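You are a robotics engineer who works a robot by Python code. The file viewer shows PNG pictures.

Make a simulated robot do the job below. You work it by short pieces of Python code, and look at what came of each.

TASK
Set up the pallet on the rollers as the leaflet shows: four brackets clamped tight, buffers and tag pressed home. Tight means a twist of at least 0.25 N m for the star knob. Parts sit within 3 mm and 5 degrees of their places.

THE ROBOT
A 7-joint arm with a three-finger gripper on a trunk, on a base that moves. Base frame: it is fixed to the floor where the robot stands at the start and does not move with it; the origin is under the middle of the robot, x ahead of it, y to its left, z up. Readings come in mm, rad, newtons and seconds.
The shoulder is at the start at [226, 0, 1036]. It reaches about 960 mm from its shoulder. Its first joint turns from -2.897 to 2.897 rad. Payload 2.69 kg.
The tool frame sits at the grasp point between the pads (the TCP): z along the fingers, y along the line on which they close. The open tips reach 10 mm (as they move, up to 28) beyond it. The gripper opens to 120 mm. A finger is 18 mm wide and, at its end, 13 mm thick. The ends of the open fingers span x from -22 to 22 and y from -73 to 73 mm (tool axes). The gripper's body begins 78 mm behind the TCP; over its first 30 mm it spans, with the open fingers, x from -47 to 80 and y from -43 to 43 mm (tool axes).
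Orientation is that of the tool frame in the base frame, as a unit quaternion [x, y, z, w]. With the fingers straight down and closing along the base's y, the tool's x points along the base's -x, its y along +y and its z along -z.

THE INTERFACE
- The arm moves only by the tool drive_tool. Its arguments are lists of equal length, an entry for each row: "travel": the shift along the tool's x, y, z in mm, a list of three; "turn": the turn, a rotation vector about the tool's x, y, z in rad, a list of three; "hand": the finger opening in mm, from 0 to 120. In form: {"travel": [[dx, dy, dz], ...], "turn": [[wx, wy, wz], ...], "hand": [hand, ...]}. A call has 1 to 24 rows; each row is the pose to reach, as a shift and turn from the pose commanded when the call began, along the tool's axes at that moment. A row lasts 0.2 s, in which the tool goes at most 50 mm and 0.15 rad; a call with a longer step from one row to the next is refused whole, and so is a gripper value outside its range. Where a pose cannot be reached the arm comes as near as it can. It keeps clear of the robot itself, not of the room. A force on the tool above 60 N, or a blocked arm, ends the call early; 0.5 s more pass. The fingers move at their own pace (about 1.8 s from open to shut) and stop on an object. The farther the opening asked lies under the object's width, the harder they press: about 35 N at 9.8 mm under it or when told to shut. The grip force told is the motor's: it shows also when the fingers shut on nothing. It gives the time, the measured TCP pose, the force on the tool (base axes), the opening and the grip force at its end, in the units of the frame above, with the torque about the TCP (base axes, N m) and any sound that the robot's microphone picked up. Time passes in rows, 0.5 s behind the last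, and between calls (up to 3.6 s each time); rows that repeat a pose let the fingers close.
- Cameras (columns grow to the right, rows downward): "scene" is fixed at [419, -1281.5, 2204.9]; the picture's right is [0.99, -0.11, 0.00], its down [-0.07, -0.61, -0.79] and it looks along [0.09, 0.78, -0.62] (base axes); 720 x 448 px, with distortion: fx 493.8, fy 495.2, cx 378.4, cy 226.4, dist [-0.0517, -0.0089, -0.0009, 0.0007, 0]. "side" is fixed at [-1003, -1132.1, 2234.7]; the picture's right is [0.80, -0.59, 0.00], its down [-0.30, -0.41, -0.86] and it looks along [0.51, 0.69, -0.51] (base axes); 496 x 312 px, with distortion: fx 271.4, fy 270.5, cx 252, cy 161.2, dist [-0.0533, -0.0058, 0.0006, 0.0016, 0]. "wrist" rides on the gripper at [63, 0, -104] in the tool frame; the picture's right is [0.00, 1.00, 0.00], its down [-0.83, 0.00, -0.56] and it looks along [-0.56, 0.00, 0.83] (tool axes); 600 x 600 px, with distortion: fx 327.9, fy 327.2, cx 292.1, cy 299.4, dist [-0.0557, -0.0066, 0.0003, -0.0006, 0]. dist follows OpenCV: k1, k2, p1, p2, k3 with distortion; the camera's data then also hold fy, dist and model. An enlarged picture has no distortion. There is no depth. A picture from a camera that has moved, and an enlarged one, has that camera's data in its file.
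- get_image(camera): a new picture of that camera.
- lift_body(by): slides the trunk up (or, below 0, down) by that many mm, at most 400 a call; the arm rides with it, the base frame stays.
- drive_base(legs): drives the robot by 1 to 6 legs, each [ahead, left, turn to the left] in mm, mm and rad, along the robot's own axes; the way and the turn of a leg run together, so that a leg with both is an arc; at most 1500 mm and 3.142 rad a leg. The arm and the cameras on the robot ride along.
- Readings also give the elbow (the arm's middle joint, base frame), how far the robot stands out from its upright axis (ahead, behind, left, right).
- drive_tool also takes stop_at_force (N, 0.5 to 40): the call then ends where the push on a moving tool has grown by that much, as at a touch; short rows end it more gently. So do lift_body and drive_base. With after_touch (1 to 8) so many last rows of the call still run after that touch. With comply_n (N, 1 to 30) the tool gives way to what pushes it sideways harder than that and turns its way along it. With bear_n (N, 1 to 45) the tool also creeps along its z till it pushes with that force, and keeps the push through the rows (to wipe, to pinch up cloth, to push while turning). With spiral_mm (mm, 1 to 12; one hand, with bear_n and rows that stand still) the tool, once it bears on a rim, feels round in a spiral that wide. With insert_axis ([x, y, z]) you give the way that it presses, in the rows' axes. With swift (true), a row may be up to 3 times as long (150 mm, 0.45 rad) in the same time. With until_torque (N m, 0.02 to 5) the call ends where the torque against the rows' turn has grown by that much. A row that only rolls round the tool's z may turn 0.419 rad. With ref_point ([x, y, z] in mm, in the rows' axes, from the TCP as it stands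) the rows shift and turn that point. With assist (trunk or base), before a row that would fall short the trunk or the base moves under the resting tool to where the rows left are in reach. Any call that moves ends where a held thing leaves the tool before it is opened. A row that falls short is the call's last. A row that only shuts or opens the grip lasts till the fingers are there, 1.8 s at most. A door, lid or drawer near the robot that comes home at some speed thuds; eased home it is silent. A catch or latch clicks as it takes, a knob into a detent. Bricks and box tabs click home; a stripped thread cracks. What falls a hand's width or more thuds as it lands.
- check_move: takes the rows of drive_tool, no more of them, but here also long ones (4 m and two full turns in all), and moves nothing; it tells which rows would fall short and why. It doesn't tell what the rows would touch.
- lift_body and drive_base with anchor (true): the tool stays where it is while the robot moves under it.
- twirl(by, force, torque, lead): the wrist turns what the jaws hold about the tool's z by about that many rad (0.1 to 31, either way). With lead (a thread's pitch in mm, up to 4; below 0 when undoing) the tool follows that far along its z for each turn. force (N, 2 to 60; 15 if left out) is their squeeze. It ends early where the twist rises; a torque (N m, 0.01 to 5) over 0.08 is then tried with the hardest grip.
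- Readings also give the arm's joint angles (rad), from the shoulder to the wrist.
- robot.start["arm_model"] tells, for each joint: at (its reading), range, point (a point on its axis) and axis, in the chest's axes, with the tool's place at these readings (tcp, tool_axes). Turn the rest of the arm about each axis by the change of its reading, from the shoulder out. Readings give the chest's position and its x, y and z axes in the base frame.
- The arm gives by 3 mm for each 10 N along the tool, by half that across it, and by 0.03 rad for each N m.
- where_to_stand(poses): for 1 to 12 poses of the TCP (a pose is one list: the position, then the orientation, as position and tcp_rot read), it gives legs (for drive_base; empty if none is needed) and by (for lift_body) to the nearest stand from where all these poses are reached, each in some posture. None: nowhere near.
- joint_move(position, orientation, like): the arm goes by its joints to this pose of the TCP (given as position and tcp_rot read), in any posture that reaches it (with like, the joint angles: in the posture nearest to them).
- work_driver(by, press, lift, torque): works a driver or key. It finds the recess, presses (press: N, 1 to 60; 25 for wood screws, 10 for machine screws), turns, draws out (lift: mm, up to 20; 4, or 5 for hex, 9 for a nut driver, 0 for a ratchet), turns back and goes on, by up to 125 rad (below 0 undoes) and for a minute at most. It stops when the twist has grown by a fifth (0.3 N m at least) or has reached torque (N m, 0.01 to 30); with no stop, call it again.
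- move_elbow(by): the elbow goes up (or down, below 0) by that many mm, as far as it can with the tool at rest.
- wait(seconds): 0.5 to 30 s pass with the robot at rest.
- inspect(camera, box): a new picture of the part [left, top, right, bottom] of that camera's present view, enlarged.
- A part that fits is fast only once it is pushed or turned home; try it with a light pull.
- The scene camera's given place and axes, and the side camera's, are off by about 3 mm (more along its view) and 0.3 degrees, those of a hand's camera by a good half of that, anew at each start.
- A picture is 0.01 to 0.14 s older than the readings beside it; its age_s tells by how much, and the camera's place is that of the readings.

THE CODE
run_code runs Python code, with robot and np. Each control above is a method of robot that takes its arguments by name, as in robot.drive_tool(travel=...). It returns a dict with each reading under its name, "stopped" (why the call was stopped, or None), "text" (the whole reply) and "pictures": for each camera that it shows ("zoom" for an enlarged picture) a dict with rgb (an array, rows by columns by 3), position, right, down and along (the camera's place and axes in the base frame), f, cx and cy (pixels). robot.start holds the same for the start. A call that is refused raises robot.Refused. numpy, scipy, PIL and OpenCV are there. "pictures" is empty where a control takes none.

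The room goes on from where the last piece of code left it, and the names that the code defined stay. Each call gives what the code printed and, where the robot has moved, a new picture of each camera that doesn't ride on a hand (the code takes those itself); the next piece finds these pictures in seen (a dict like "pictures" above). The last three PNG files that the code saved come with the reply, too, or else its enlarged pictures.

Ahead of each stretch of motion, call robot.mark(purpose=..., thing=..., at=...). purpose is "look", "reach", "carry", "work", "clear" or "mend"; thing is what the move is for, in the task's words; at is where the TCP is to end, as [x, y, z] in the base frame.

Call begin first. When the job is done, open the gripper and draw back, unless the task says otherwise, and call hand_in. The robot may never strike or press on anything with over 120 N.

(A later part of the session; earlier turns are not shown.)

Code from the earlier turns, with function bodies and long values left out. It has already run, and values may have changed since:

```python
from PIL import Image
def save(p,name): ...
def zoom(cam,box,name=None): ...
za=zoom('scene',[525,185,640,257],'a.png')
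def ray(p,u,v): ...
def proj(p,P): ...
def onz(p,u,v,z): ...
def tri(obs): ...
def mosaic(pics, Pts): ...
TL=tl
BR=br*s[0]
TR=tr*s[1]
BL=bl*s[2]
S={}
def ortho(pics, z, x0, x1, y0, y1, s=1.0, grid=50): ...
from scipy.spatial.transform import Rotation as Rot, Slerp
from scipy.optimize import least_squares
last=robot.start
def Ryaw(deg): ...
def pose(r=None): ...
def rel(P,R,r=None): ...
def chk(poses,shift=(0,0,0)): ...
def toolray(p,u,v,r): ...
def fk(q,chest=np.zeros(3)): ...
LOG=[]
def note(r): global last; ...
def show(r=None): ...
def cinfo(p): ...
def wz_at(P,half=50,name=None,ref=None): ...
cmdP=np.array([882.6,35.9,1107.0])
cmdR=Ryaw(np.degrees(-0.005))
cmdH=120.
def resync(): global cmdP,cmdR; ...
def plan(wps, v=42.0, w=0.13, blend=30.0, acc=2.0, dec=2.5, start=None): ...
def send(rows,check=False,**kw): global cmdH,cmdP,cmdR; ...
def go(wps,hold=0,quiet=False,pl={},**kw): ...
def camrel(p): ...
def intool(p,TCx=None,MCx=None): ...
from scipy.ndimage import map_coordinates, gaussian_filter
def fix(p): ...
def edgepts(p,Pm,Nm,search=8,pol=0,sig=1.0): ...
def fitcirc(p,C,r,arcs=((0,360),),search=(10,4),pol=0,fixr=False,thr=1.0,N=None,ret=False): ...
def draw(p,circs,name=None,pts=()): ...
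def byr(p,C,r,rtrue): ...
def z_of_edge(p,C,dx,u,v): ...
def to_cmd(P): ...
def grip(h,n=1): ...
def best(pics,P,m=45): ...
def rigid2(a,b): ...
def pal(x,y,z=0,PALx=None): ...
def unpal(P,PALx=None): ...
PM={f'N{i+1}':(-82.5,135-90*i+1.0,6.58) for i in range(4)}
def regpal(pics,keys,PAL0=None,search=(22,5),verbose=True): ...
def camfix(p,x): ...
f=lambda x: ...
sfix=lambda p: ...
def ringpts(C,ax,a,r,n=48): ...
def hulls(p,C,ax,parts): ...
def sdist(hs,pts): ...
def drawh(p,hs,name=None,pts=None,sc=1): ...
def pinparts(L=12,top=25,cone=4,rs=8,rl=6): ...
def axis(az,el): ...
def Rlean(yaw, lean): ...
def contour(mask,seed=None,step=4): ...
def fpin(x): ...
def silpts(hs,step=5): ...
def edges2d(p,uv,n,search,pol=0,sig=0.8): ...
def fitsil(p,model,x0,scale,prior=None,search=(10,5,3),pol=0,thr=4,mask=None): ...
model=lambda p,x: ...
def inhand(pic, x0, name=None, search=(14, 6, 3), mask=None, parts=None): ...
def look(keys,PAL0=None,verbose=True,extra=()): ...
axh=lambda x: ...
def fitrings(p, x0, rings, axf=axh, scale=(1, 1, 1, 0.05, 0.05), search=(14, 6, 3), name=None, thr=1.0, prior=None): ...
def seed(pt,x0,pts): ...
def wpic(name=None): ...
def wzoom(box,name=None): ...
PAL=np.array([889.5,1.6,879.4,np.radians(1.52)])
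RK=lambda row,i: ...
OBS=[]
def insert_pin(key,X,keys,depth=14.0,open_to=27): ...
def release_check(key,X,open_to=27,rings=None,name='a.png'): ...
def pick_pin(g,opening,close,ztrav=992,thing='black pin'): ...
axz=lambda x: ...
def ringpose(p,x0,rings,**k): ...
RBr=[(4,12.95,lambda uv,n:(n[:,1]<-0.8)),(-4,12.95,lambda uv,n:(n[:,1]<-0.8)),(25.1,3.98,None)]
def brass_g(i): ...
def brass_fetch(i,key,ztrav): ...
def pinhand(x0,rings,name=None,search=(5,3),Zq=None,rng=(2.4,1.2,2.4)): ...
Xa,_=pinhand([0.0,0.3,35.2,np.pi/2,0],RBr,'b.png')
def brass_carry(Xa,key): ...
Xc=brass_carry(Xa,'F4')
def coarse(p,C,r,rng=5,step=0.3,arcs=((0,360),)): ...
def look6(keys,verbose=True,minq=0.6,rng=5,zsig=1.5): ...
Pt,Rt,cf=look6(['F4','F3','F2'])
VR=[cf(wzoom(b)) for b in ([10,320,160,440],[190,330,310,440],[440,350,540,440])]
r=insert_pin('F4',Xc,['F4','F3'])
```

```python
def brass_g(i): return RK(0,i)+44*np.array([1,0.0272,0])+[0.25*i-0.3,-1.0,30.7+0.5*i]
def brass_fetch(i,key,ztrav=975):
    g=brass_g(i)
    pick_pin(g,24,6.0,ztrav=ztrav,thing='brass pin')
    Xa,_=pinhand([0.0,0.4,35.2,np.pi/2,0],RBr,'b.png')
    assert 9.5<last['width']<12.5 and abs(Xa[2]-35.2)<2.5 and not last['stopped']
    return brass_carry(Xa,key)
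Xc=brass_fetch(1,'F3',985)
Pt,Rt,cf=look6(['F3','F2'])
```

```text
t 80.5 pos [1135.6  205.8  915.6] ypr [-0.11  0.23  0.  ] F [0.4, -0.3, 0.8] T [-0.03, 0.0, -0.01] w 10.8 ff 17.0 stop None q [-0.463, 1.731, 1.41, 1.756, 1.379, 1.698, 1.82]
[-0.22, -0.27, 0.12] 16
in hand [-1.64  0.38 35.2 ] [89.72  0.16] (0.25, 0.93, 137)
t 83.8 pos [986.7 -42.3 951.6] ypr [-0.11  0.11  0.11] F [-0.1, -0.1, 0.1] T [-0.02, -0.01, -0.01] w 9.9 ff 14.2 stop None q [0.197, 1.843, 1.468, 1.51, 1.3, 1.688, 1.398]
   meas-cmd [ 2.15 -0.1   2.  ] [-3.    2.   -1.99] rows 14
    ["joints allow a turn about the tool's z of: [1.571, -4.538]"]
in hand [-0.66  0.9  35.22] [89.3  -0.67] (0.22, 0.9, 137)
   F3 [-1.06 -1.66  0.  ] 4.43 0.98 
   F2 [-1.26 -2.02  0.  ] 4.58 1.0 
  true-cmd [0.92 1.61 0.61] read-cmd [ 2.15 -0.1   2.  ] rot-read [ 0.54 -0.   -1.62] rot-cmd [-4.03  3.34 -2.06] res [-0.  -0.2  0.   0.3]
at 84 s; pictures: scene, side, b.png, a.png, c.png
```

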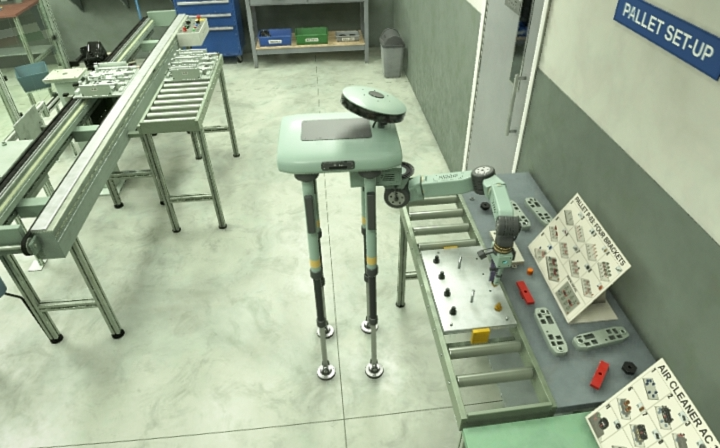

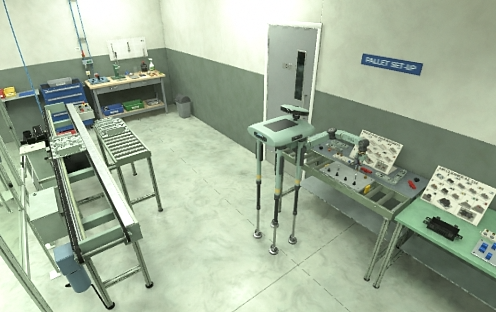

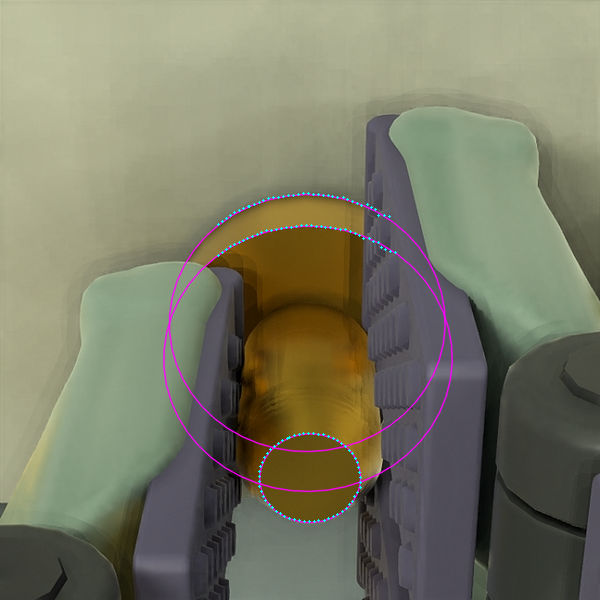

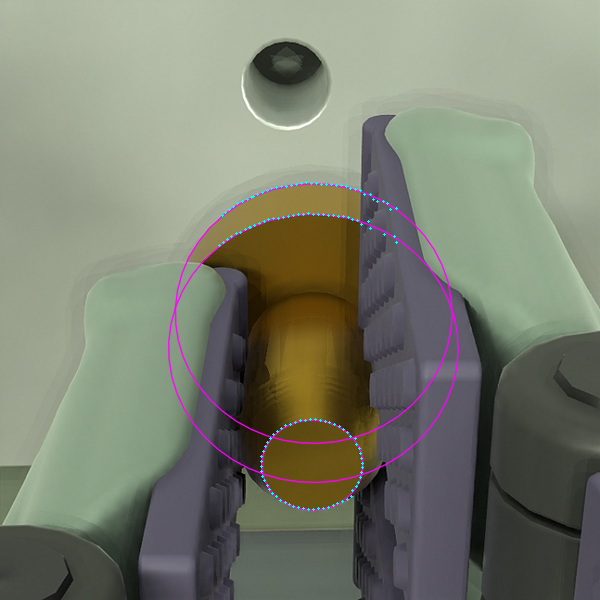

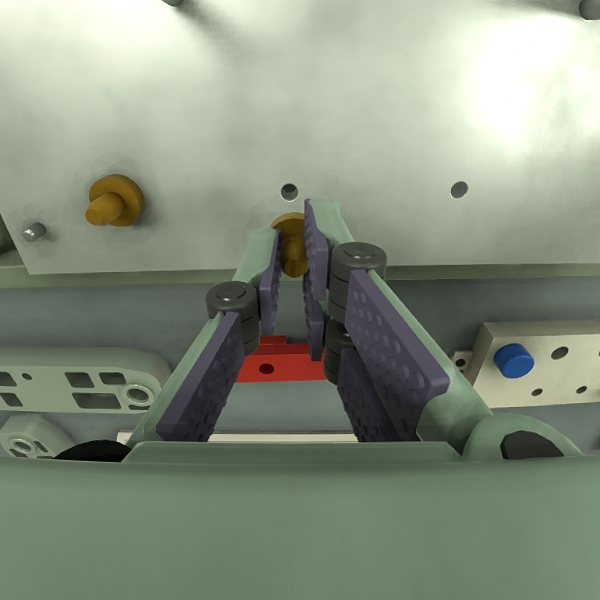

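```python
r=insert_pin('F3',Xc,['F3','F2'])
print(r['stopped'])
assert abs(pose()[0][2]-919)<3.5
robot.mark(purpose='clear',thing='brass pin',at=(cmdP+[0,0,35]).tolist())
Xr=release_check('F3',Xc,open_to=24,rings=RBr,name='d.png')
assert abs(Xr[2]-35)<2 and abs(np.degrees(Xr[3])-90)<2
def brass_g(i): return RK(0,i)+44*np.array([1,0.0272,0])+[0.25*i+0.6,-1.0,30.7+0.5*i]
Xc=brass_fetch(2,'F2',980)
```

```text
F3 [-1.07 -1.66  0.  ] 4.42 0.98 
   F2 [-1.26 -2.02  0.  ] 4.58 1.0 
  true-cmd [0.93 1.61 0.61] read-cmd [ 2.15 -0.1   2.  ] rot-read [ 0.51 -0.   -1.53] rot-cmd [-4.05  3.34 -1.97] res [-0.  -0.2  0.   0.3]
  tip->hole [-13.    -2.78 -17.59] tilt [-0.51 -0.73]
t 86.3 pos [972.4 -46.1 918.1] ypr [-0.11  0.23  0.  ] F [-0.3, 0.6, 1.7] T [0.03, 0.02, 0.0] w 9.9 ff 14.5 stop None q [0.201, 1.806, 1.501, 1.566, 1.332, 1.639, 1.354]
  mean None short of seat 0.0869375408472024
None
t 87.1 pos [972.4 -46.  918.3] ypr [-0.11  0.23  0.  ] F [0.6, -0.4, 0.6] T [0.01, 0.0, 0.03] w 23.7 ff 0.2 stop None q [0.201, 1.805, 1.503, 1.567, 1.333, 1.637, 1.354]
in hand [-0.7   1.01 34.57] [89.71 -0.08] (0.22, 0.99, 139)
  collar bottom - hole [-0.98 -1.71 -0.56]
t 90.8 pos [1135.7  249.   916.1] ypr [-0.11  0.23  0.  ] F [-0.1, -0.6, -0.2] T [0.01, -0.01, -0.04] w 10.4 ff 15.6 stop None q [-0.578, 1.765, 1.421, 1.815, 1.344, 1.669, 1.874]
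[-0.1, -0.2, 0.06] 15
in hand [-0.83  0.69 36.31] [89.68 -0.07] (0.25, 0.88, 137)
t 93.6 pos [983.5  46.1 949.8] ypr [-0.11  0.23  0.11] F [-0.6, 0.7, 0.2] T [-0.01, -0.03, 0.03] w 10.4 ff 15.9 stop None q [-0.07, 1.89, 1.428, 1.806, 1.223, 1.628, 1.368]
   meas-cmd [ 0.52 -1.67 -0.91] [-3.    4.   -1.99] rows 13
    ["joints allow a turn about the tool's z of: [1.571, -4.363]"]
in hand [-0.8   0.74 36.35] [89.62 -0.14] (0.22, 0.9, 134)
at 94 s; pictures: scene, side, b.png, a.png, c.png
```

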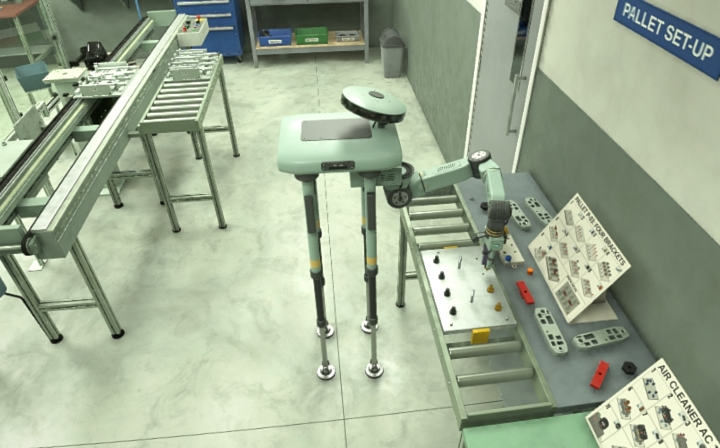

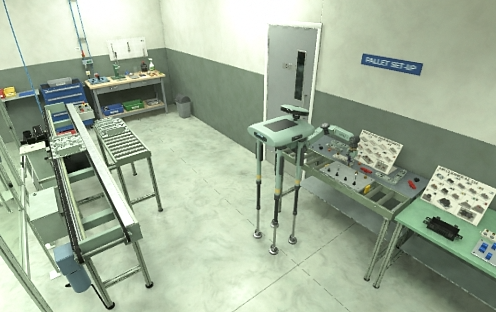

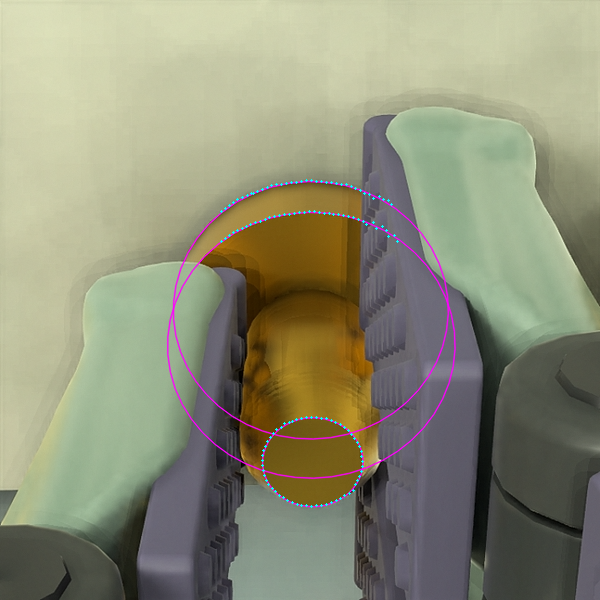

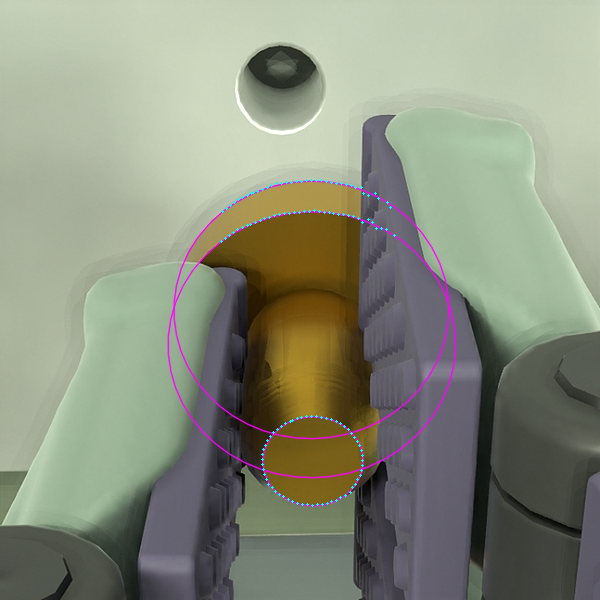

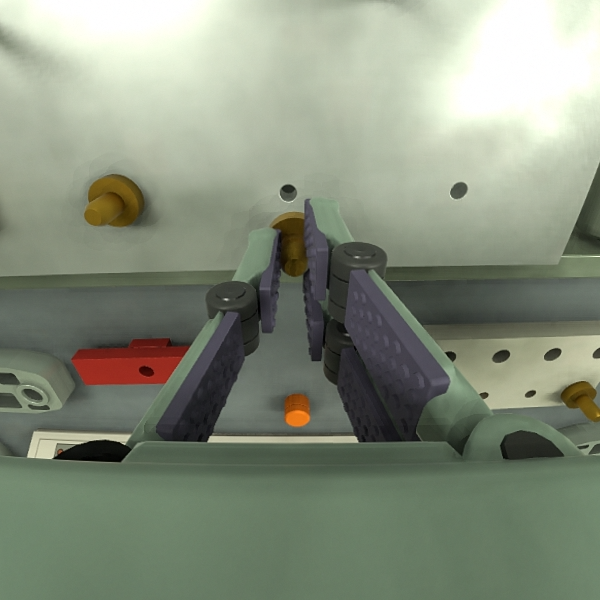

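```python
Pt,Rt,cf=look6(['F2','F1'],verbose=False); VR+= [cf(wzoom(b)) for b in ([248,355,348,455],[60,310,200,430])]
r=insert_pin('F2',Xc,['F2','F1'])
print(r['stopped'])
assert abs(pose()[0][2]-919.5)<3.5
robot.mark(purpose='clear',thing='brass pin',at=(cmdP+[0,0,35]).tolist())
Xr=release_check('F2',Xc,open_to=24,rings=RBr,name='d.png')
assert abs(Xr[2]-35.5)<2 and abs(np.degrees(Xr[3])-90)<2
g=brass_g(3)+[0.3,0,-0.5]
pick_pin(g,24,6.0,ztrav=978,thing='brass pin')
Xa,_=pinhand([0.0,0.4,35.2,np.pi/2,0],RBr,'d.png')
WB=wpic('b.png'); VB=[fix(wzoom(b)) for b in ([400,280,520,400],[480,280,600,400],[400,340,520,460],[480,340,600,460])]
assert 9.5<last['width']<12.5 and abs(Xa[2]-35.2)<2.5 and not last['stopped']
Xc=brass_carry(Xa,'F1')
```

```text
true-cmd [-0.06  2.33 -1.24] read-cmd [ 0.52 -1.67 -0.91] rot-read [ 0.6  0.  -2.3] rot-cmd [-5.86  3.59 -1.67] res [ 0.  -0.4 -0.   0.4]
   F2 [ 0.45 -2.41  0.  ] 4.47 0.94 
   F1 [ 0.14 -1.8   0.  ] 4.61 0.99 
  true-cmd [-0.07  2.32 -1.23] read-cmd [ 0.52 -1.67 -0.91] rot-read [ 0.6   0.   -2.31] rot-cmd [-5.85  3.59 -1.68] res [ 0.  -0.4 -0.   0.4]
  tip->hole [-12.83  -3.06 -15.72] tilt [-0.18 -0.1 ]
t 96.2 pos [969.9  43.  920.1] ypr [-0.11  0.23  0.  ] F [0.1, 0.3, -0.7] T [-0.05, 0.03, 0.02] w 10.4 ff 15.7 stop None q [-0.061, 1.861, 1.468, 1.859, 1.262, 1.583, 1.321]
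  mean None short of seat -0.8871958387971972
None
t 97.0 pos [969.9  43.1 920.1] ypr [-0.11  0.23  0.  ] F [0.4, 0.7, 0.0] T [0.01, -0.02, 0.01] w 23.6 ff 0.0 stop None q [-0.061, 1.861, 1.468, 1.859, 1.262, 1.583, 1.323]
in hand [-0.72  0.66 37.31] [89.68 -0.21] (0.23, 0.97, 137)
  collar bottom - hole [-0.06 -2.49 -0.33]
t 100.5 pos [1135.7  291.4  916.4] ypr [-0.11  0.11  0.23] F [-0.5, -0.4, 0.8] T [-0.07, 0.02, 0.0] w 11.1 ff 17.7 stop None q [-0.679, 1.735, 1.393, 1.862, 1.361, 1.696, 1.927]
[-0.08, -0.08, 0.04] 14
in hand [ 0.73  0.3  36.18] [89.94  0.18] (0.26, 0.91, 139)
t 103.2 pos [984.5 136.9 951.4] ypr [-0.11 -0.    0.34] F [0.3, 0.2, -0.3] T [0.02, 0.0, -0.01] w 10.6 ff 14.5 stop None q [-0.332, 1.874, 1.339, 2.032, 1.194, 1.641, 1.389]
   meas-cmd [ 2.35 -0.84  0.82] [ 1.  0. -2.] rows 12
    ["joints allow a turn about the tool's z of: [1.571, -4.538]"]
in hand [-0.01  0.69 36.19] [91.32  0.24] (0.23, 0.87, 139)
at 103 s; pictures: scene, side, b.png, a.png, c.png
```

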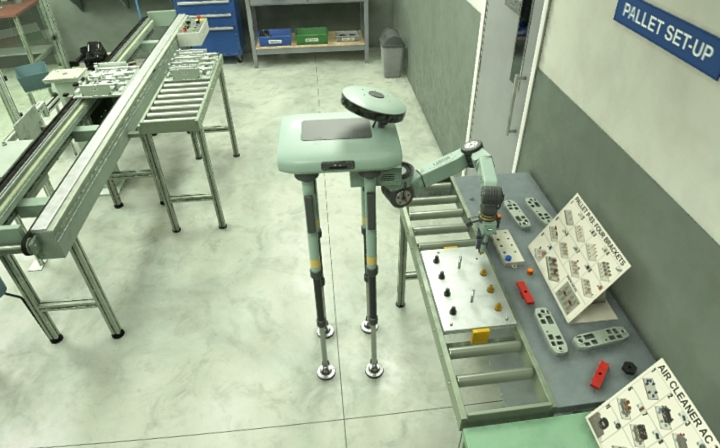

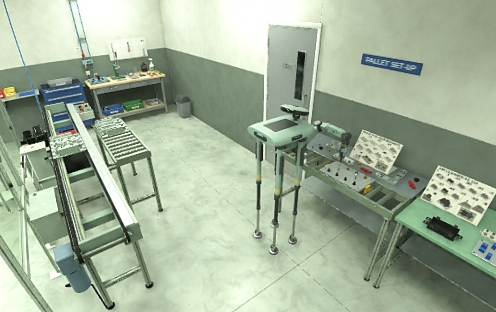

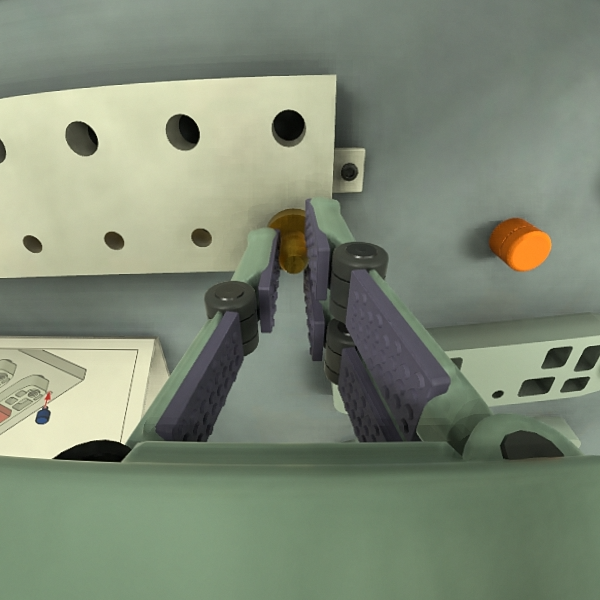

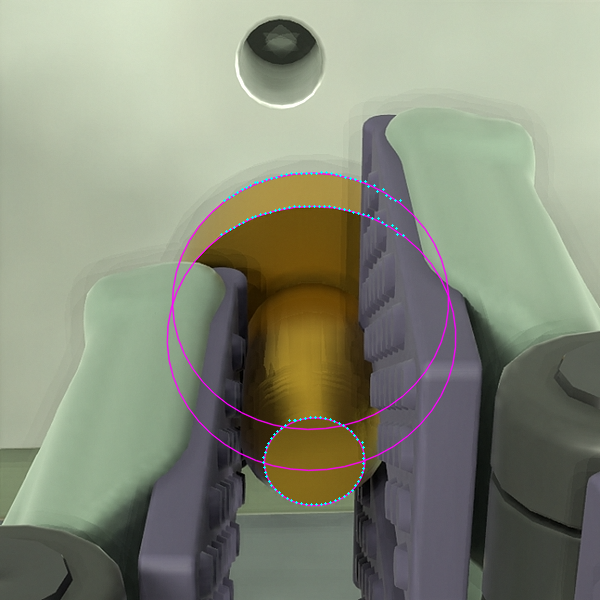

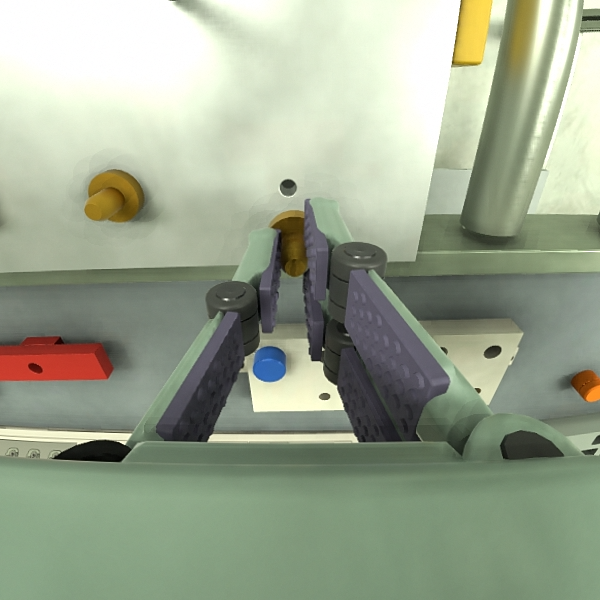

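```python
r=insert_pin('F1',Xc,['F1'])
print(r['stopped'])
assert abs(pose()[0][2]-919.5)<3.5
robot.mark(purpose='clear',thing='brass pin',at=(cmdP+[0,0,35]).tolist())
Xr=release_check('F1',Xc,open_to=24,rings=RBr,name='a.png')
SA=zoom('scene',[410,245,530,345],'b.png')
SB=zoom('scene',[470,170,590,245],'c.png')
```

```text
F1 [-0.57 -2.03  0.  ] 4.42 0.96 
  true-cmd [0.56 2.02 0.05] read-cmd [ 2.35 -0.84  0.82] rot-read [ 0.05 -0.01 -0.01] rot-cmd [-0.48  1.39 -0.04] res [0. 0.]
  tip->hole [-13.81  -2.88 -17.05] tilt [ 1.4  -0.02]
t 105.8 pos [968.3 133.9 919.9] ypr [-0.11 -0.    0.23] F [0.2, 0.0, 1.2] T [0.0, -0.02, 0.01] w 10.6 ff 14.7 stop None q [-0.319, 1.845, 1.391, 2.094, 1.244, 1.588, 1.335]
  mean None short of seat 0.3662230148781873
None
t 106.6 pos [968.5 133.7 918.7] ypr [-0.11 -0.    0.34] F [0.1, -0.7, 0.0] T [0.0, 0.03, 0.03] w 23.4 ff 0.0 stop None q [-0.319, 1.845, 1.393, 2.094, 1.244, 1.587, 1.335]
in hand [-0.26  0.68 35.28] [89.8   0.13] (0.23, 1.0, 138)
  collar bottom - hole [ 0.02 -2.03  0.26]
at 107 s; pictures: scene, side, a.png, b.png, c.png
```

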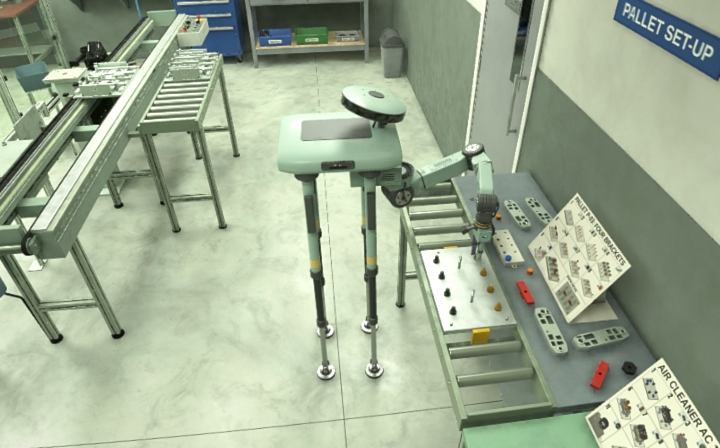

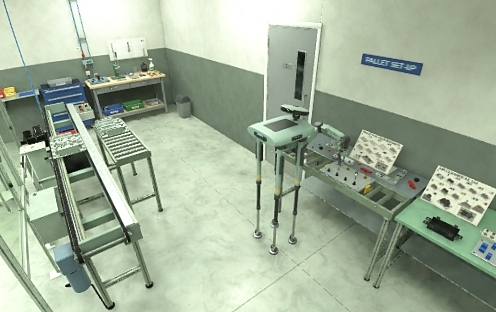

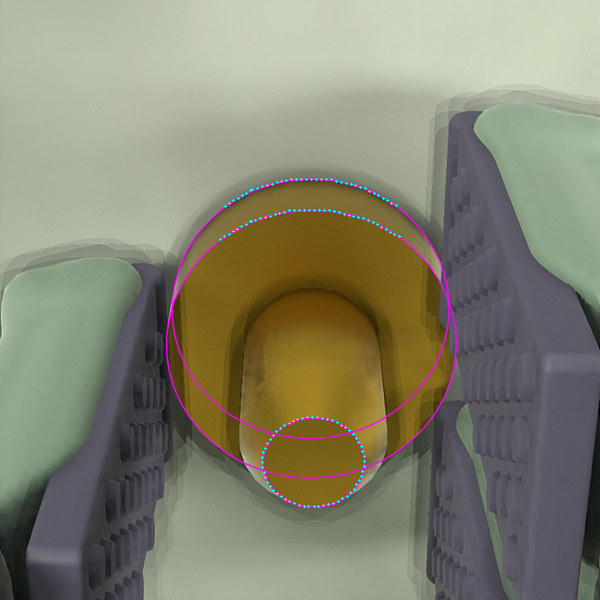

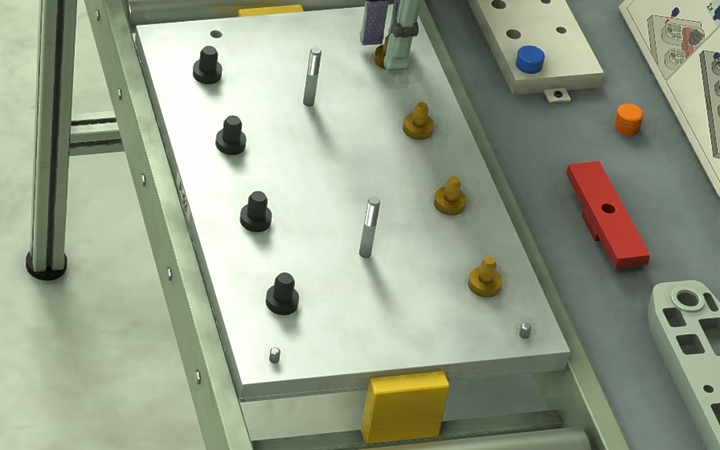

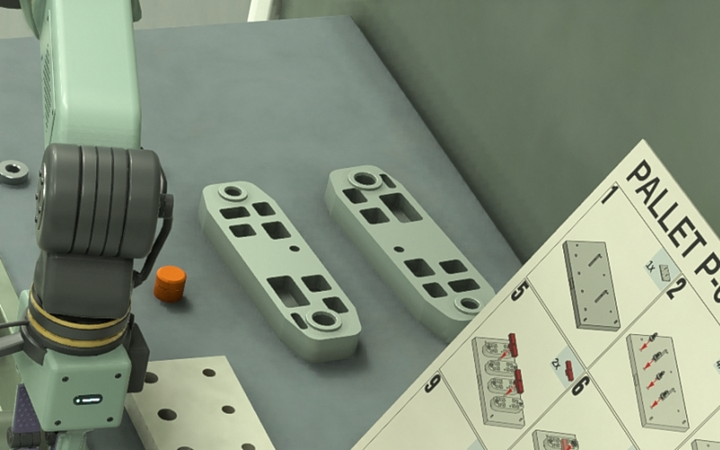

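```python
PALold=PAL.copy()
dd=dict(N1=(-0.25,0),N2=(0.2,0.2),N3=(-1.05,-0.7),N4=(-1,-1.8),F4=(-1.55,-2.2),F3=(-0.95,-1.65),F2=(0,-2.4),F1=(-0.3,-2.0))
o_,th_,s_=rigid2([PM[k][:2] for k in dd],[pal(*PM[k][:2])[:2]+dd[k] for k in dd]); print(o_,np.degrees(th_),s_)
PAL=np.array([o_[0],o_[1],879.3,np.radians(1.33)])
obs=[]
for key,lst in dict(d=dict(T=(199,104),N1=(186.5,158),N2=(217,252),N3=(250,353),F1=(428,139.5),F2=(467,232),F3=(510,331.5),F4=(555,439)),e=dict(N3=(190,84.5),N4=(225.5,193),F3=(448,63),F4=(493.5,170))).items():
    for k,(u,v) in lst.items():
        p=S[key]; c=fitcirc(p,onz(p,u,v,885),PM[k][2],search=(4,3)); obs.append((k,p,*proj(p,c[0])))
f=lambda x:np.r_[np.concatenate([proj(camfix(p,x),pal(*PM[k][:2]))-[u,v] for k,p,u,v in obs])/0.4,x[:3]/5,x[3:]/0.006]
s=least_squares(f,np.zeros(6),x_scale=[1,1,1,.001,.001,.001]); XS=s.x; print(XS[:3],XS[3:]*1000)
Sf={k:sfix(S[k]) for k in 'abcdef'}
print('rack black4 top',onz(Sf['f'],183,79,905.5),RK(0,3),' brass1 top',onz(Sf['f'],306,187,905.5),brass_g(0))
for z in (880,883,886):
    B={}
    for n,(k,ub,us) in dict(B1=('a',(445,290),(352,161)),B2=('a',(486,148),(591,274)),B3=('b',(75,96),(181,314)),B4=('b',(300,269),(551,217))).items():
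        p=Sf[k]; cb=fitcirc(p,onz(p,*ub,z),8.7,search=(3,2)); cs=fitcirc(p,onz(p,*us,z),6.7,search=(3,2)); B[n]=(cb,cs)
        print(z,n,cb[0],round(cb[1],1),cs[0],round(cs[1],1),np.linalg.norm(cb[0]-cs[0]).round(1))
im=ortho([Sf['b']],883,1080,1420,-380,-120,3,grid=20); Image.fromarray(im).save('a.png')
im=ortho(VR[:2],883,1080,1180,-380,-120,5,grid=20); Image.fromarray(im).save('b.png')
im=ortho(VB,883,1100,1400,300,560,3,grid=20); Image.fromarray(im).save('c.png')
```

```text
[888.89   0.28] 1.1541503830413269 1.0015119736390476
[-0.24 -3.71 -2.67] [-4.64 -2.72  5.47]
rack black4 top [1088.46  286.56  905.5 ] [1090.17  290.8   884.  ]  brass1 top [1137.67  162.4   905.5 ] [1138.2  165.   914.7]
880 B1 [1236.74  338.07  880.  ] 8.5 [1220.41  502.3   880.  ] 6.4 165.0
880 B2 [1329.13  508.48  880.  ] 8.3 [1350.84  344.74  880.  ] 6.4 165.2
880 B3 [1132.04 -165.1   880.  ] 8.6 [1132.01 -330.53  880.  ] 6.7 165.4
880 B4 [1213.5  -306.74  880.  ] 8.5 [1377.41 -285.65  880.  ] 6.5 165.3
883 B1 [1234.88  334.38  883.  ] 8.5 [1218.58  498.28  883.  ] 6.3 164.7
883 B2 [1327.07  504.4   883.  ] 8.3 [1348.71  341.08  883.  ] 6.4 164.7
883 B3 [1130.42 -167.63  883.  ] 8.6 [1130.34 -332.7   883.  ] 6.7 165.1
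883 B4 [1211.71 -308.95  883.  ] 8.5 [1375.26 -287.91  883.  ] 6.5 164.9
886 B1 [1233.02  330.7   886.  ] 8.4 [1216.77  494.21  886.  ] 6.3 164.3
886 B2 [1325.01  500.3   886.  ] 8.3 [1346.59  337.37  886.  ] 6.4 164.4
886 B3 [1128.76 -170.31  886.  ] 8.5 [1128.72 -334.87  886.  ] 6.6 164.6
886 B4 [1209.9  -311.17  886.  ] 8.5 [1373.   -290.06  886.  ] 6.4 164.5
at 107 s; pictures: a.png, b.png, c.png
```

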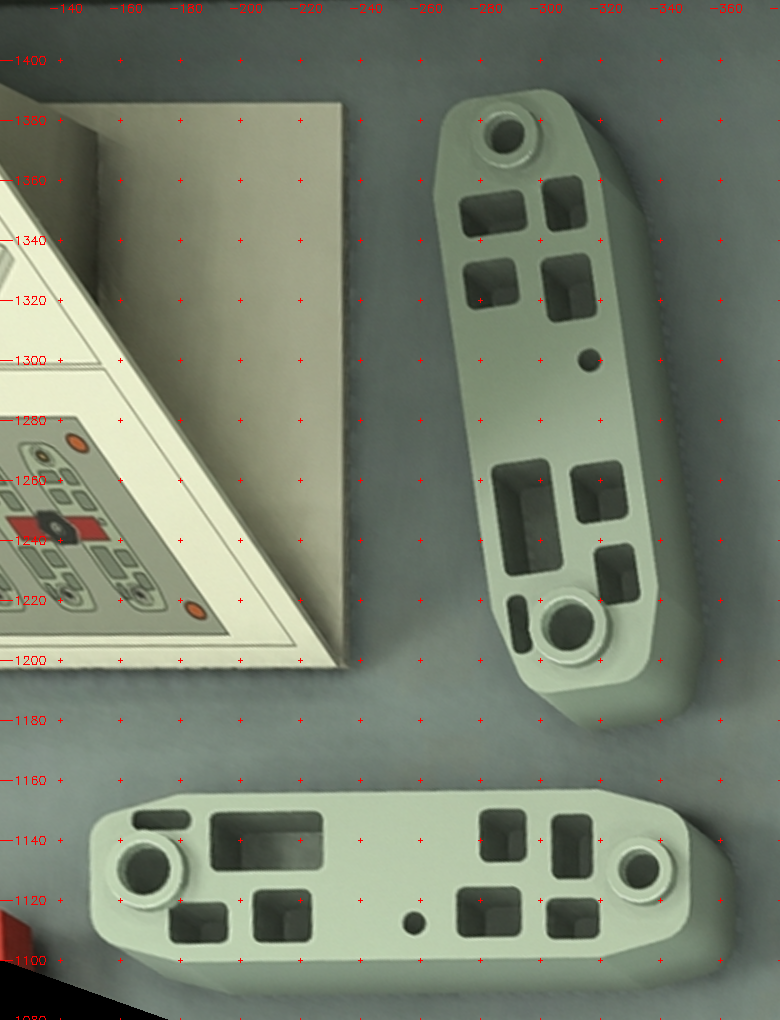

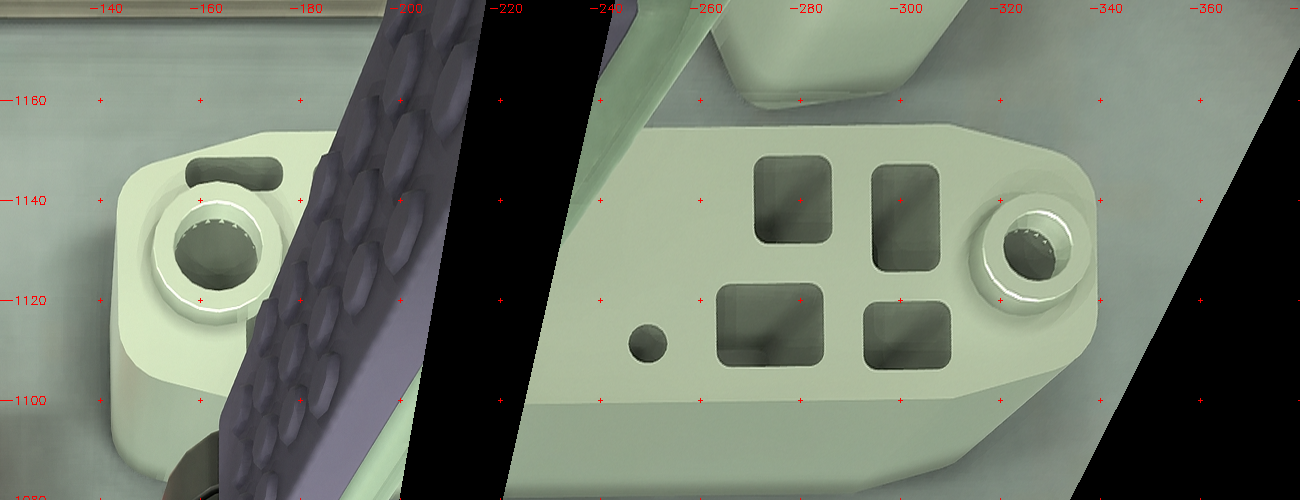

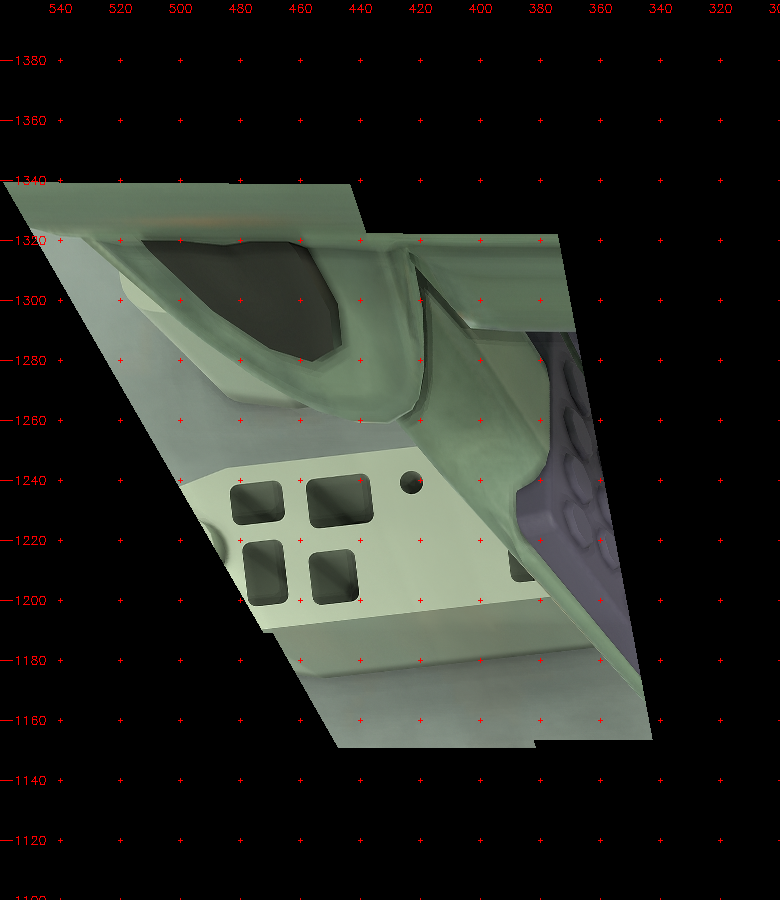

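```python
A_=zoom('scene',[590,0,720,90],'a.png'); B_=zoom('side',[345,40,435,97],'b.png')
p=Sf['a']; print('B1 small hole scene',onz(p,415,218,879))
print('bench rear edge',onz(sfix(SB),353,17,857),onz(sfix(SB),515,255,857),onz(Sf['b'],720,345,857),onz(Sf['b'],490,10,857))
# leaflet corners, scaled so that its foot is on the bench
o=sfix(za)['position']; Rs=Rot.from_rotvec(XS[3:]); k=(858-o[2])/Rs.apply(BR)[2]
print('leaflet',[np.round(o+k*Rs.apply(v)) for v in (TL,TR,BL,BR)])
```

```text
B1 small hole scene [1244.78  426.02  879.  ]
bench rear edge [1419.28  775.71  857.  ] [1425.26  428.58  857.  ] [1444.36 -367.46  857.  ] [1439.19 -102.03  857.  ]
leaflet [array([1363.,  211., 1118.]), array([1363., -213., 1120.]), array([1213.,  210.,  856.]), array([1213., -214.,  858.])]
at 107 s; pictures: a.png, b.png
```

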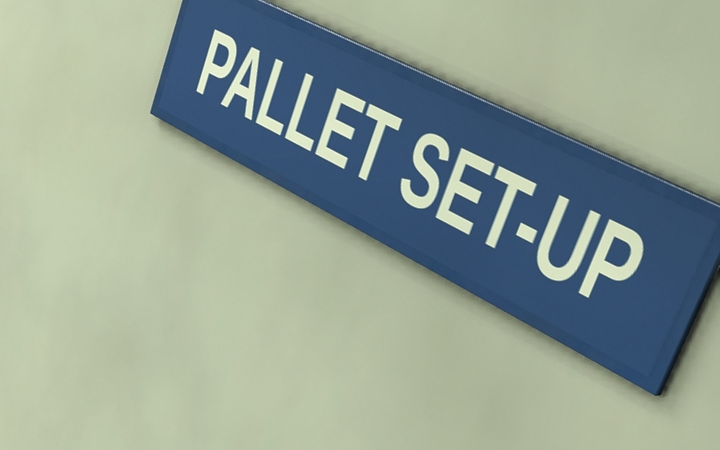

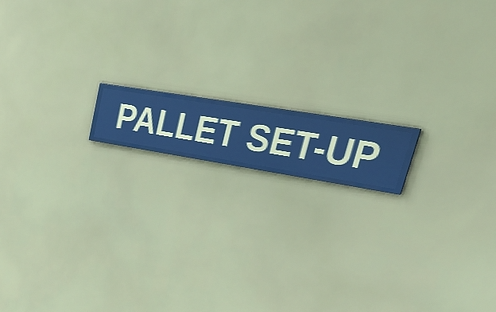

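```python
print(tri([(sfix(A_),150,113),(B_,89,140)])); print(tri([(sfix(A_),659,395),(B_,401,194)]))
def Rz(yaw): return Rot.from_rotvec([0.003,0,0])*Ryaw(yaw)
BRK={}
for n,(k,ub,us) in dict(B1=('a',(445,290),(352,161)),B2=('a',(486,148),(591,274)),B3=('b',(75,96),(181,314)),B4=('b',(300,269),(551,217))).items():
    p=Sf[k]; cb=fitcirc(p,onz(p,*ub,881),8.6,search=(3,2))[0]; cs=fitcirc(p,onz(p,*us,881),6.6,search=(3,2))[0]; BRK[n]=(cb,cs)
def brk_frame(cb,cs):
    d=(cs-cb); a=np.arctan2(d[1],d[0])+np.arctan2(2,165); e=np.array([np.cos(a),np.sin(a),0]); l=np.array([-e[1],e[0],0])
    return (cb+cs)/2-1.0*l-1.8*e,np.degrees(a),e
for n in BRK: print(n,brk_frame(*BRK[n]))
c,a,e=brk_frame(*BRK['B1']); g1=c-24*e+[0,1,0]; g1[2]=890.5
yP=np.degrees(PAL[3]); s1=pal(-2-24,135-1,41.5)
print(g1,s1)
print(send([(np.r_[cmdP[:2],975],Rz(0),76),(g1+[0,0,80],Rz(a),76),(g1,Rz(a),76),(g1+[0,0,100],Rz(a),48),(s1+[20,40,75],Rz(yP),48),(s1,Rz(yP),48)],check=True))
c2,a2,e2=brk_frame(*BRK['B2']); g2=c2+24*e2; g2[2]=890.5; s2=pal(-2+24,45-1,41.5); print(g2,s2,a2+180)
print(send([(s1+[0,0,60],Rz(0),76),(g2+[0,0,70],Rz(a2+180),76),(g2,Rz(a2+180),76),(g2+[0,0,70],Rz(a2+180),48),(s2+[0,0,85],Rz(yP+180),48),(s2,Rz(yP+180),48)],check=True))
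```

```text
(array([1428.4 ,  403.65, 1723.18]), [array([ 0.7, -3.5]), array([0. , 1.6])])
(array([1440.72, -154.97, 1724.83]), [array([ 1., -5.]), array([0.1, 1.9])])
B1 (array([1229.15,  417.29,  881.  ]), np.float64(96.36423536855597), array([-0.11,  0.99,  0.  ]))
B2 (array([1338.  ,  427.01,  881.  ]), np.float64(-81.7517103423905), array([ 0.14, -0.99,  0.  ]))
B3 (array([1130.42, -246.85,  881.  ]), np.float64(-89.3261703623735), array([ 0.01, -1.  ,  0.  ]))
B4 (array([1293.11, -298.26,  881.  ]), np.float64(8.044816238140994), array([0.99, 0.14, 0.  ]))
[1231.81  394.43  890.5 ] [859.78 133.64 920.8 ]
every row is in reach
[1341.45  403.26  890.5 ] [909.86  44.78 920.8 ] 98.2482896576095
would fall short: row 5, 6 (row 5: joint 6, 7 at its end (1 is at the shoulder); short by 185.0 mm and 1.623 rad; another posture of the arm reaches the last pose; with assist the robot looks for a place from which the rows are in reach)
at 107 s; pictures: scene, side
```

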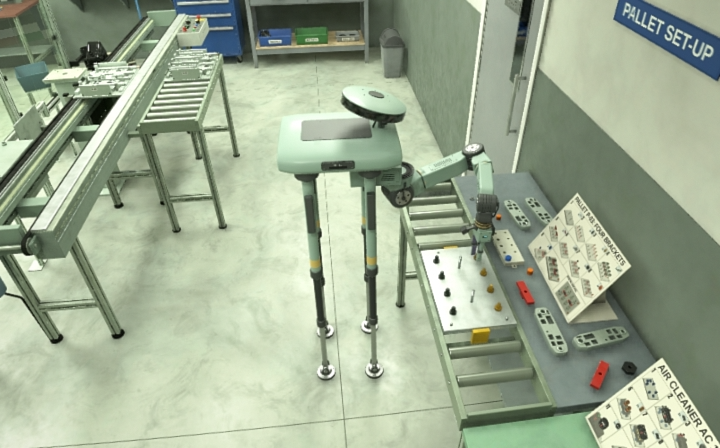

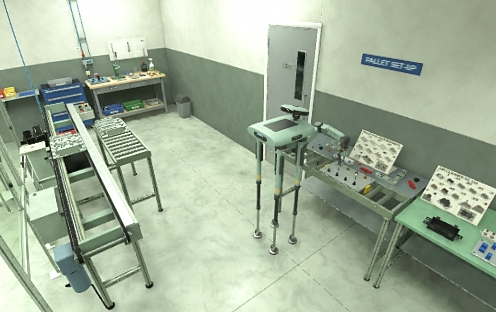

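```python
def unwrap(ws):
    out=[]; prev=np.zeros(3)
    for w in ws:
        w=np.array(w); n=np.linalg.norm(w)
        if n>1e-6:
            c=[w,w*(1-2*np.pi/n),w*(1+2*np.pi/n)]; w=min(c,key=lambda z:np.linalg.norm(z-prev))
        out.append(w.tolist()); prev=w
    return out
def send(rows,check=False,**kw):
    global cmdP,cmdR,cmdH
    t=[cmdR.inv().apply(P-cmdP).tolist() for P,R,h in rows]; w=unwrap([(cmdR.inv()*R).as_rotvec() for P,R,h in rows]); hh=[float(h) for P,R,h in rows]
    if check: return robot.check_move(travel=t,turn=w,hand=hh)['text']
    r=note(robot.drive_tool(travel=t,turn=w,hand=hh,**kw))
    cmdH=hh[-1]
    if r['stopped'] or 'bear_n' in kw or 'comply_n' in kw: resync()
    else: cmdP,cmdR=np.array(rows[-1][0],float),rows[-1][1]
    LOG[-1]['cmd']=(cmdP.copy(),cmdR)
    return r
robot.mark(purpose='reach',thing='bracket',at=g1.tolist())
rows=plan([(np.r_[cmdP[:2],975],None,None),(g1+[0,0,80],Rz(a),76),(g1,Rz(a),76)],blend=[35,40],dec=3.5,w=0.145); rows+=[rows[-1],(g1,Rz(a),48)]
print(len(rows),send(rows,check=True))
assert len(rows)<=24
r=send(rows); show(); print(r.get('mean force'))
Wq=wpic('a.png'); SZ=zoom('scene',[470,170,590,245],'b.png')
```

```text
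20 every row is in reach
t 111.5 pos [1231.8  393.2  890.2] ypr [96.65  0.15 -0.17] F [-1.1, -0.3, 0.4] T [-0.01, 0.13, 0.01] w 55.9 ff 26.7 stop None q [-0.761, 1.827, 1.597, 1.573, 1.311, 1.546, 0.646]
[-0.23, 0.04, -0.1]
at 112 s; pictures: scene, side, a.png, b.png
```

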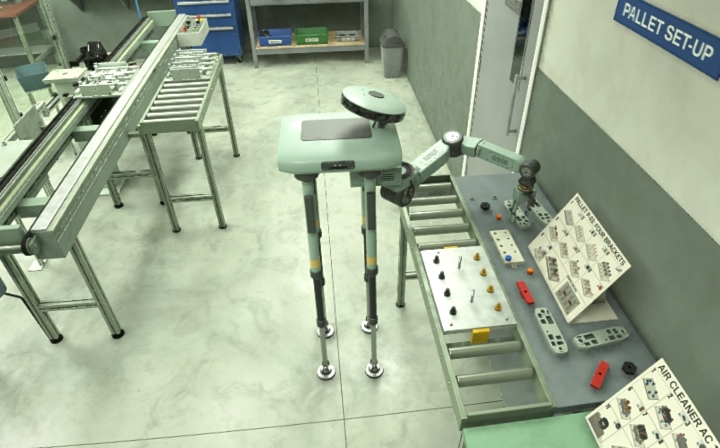

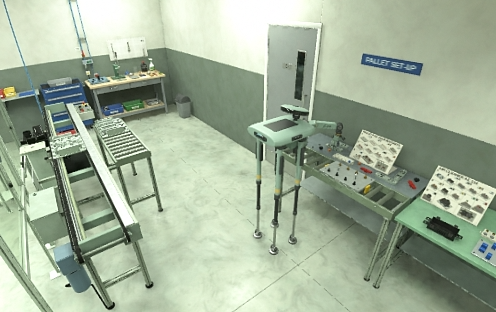

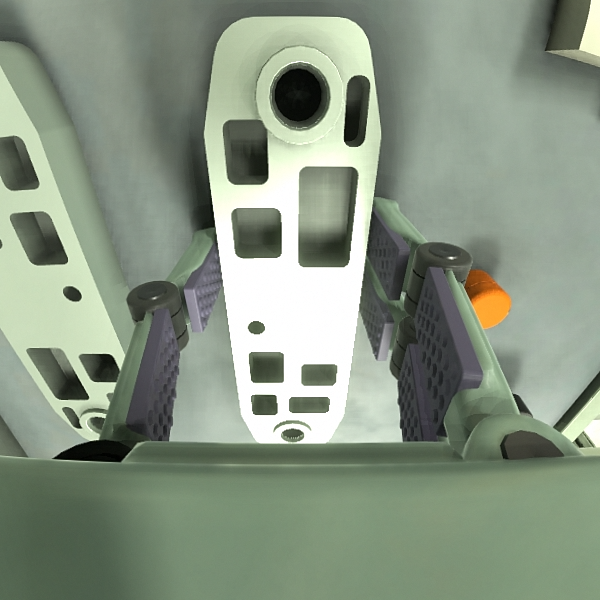

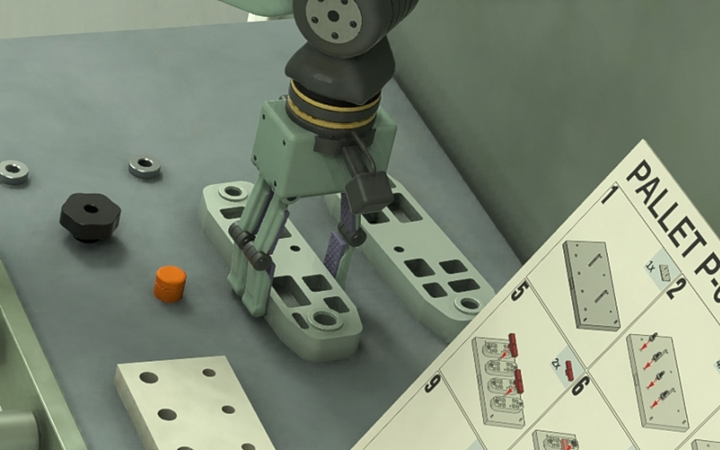

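```python
Zb1=wzoom([245,40,355,150]); Zb2=wzoom([243,385,343,485])
def flat(p):  # tool frame with z turned up, so that the plane fits can be used
    q=intool(p); F=np.diag([-1,1,-1.])
    for k in ('position','right','down','along'): q[k]=F@q[k]
    return q
f1,f2=flat(Zb1),flat(Zb2)
for z in (-8,-10,-12):
    cb=fitcirc(f1,coarse(f1,onz(f1,*proj(f1,onz(flat(Wq),300,95,z)),z),13,1.5),13,search=(8,4)); 
    cbi=fitcirc(f1,cb[0],9,search=(8,4))
    cs=fitcirc(f2,coarse(f2,onz(flat(Wq),292,433,z),7,2),7,search=(5,3)); print(z,cb,cbi,cs,np.linalg.norm(cs[0]-cb[0]))
draw(f1,[cb,cbi],'a.png'); draw(f2,[cs],'b.png');
VB2=[fix(wzoom(b)) for b in ([20,240,120,340],[40,360,140,460],[0,120,100,220])]
```

```text
-8 (array([-57.94,   1.78,  -8.  ]), np.float64(13.008261966927757), np.float64(0.92)) (array([-57.6 ,   1.68,  -8.  ]), np.float64(8.871778566542963), np.float64(1.0)) (array([107.15,   0.35,  -8.  ]), np.float64(7.024749286741114), np.float64(0.92)) 165.10084554921232
-10 (array([-57.54,   1.63, -10.  ]), np.float64(13.001606711850577), np.float64(0.96)) (array([-57.54,   1.72, -10.  ]), np.float64(9.033859368380394), np.float64(1.0)) (array([110.21,   0.37, -10.  ]), np.float64(7.151268928490087), np.float64(0.92)) 167.74850243460193
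-12 (array([-57.43,   1.81, -12.  ]), np.float64(13.14152019709819), np.float64(0.89)) (array([-57.48,   1.77, -12.  ]), np.float64(9.195619206106764), np.float64(1.0)) (array([113.24,   0.39, -12.  ]), np.float64(7.268629354582827), np.float64(1.0)) 170.6787479902563
at 112 s; pictures: a.png, b.png
```

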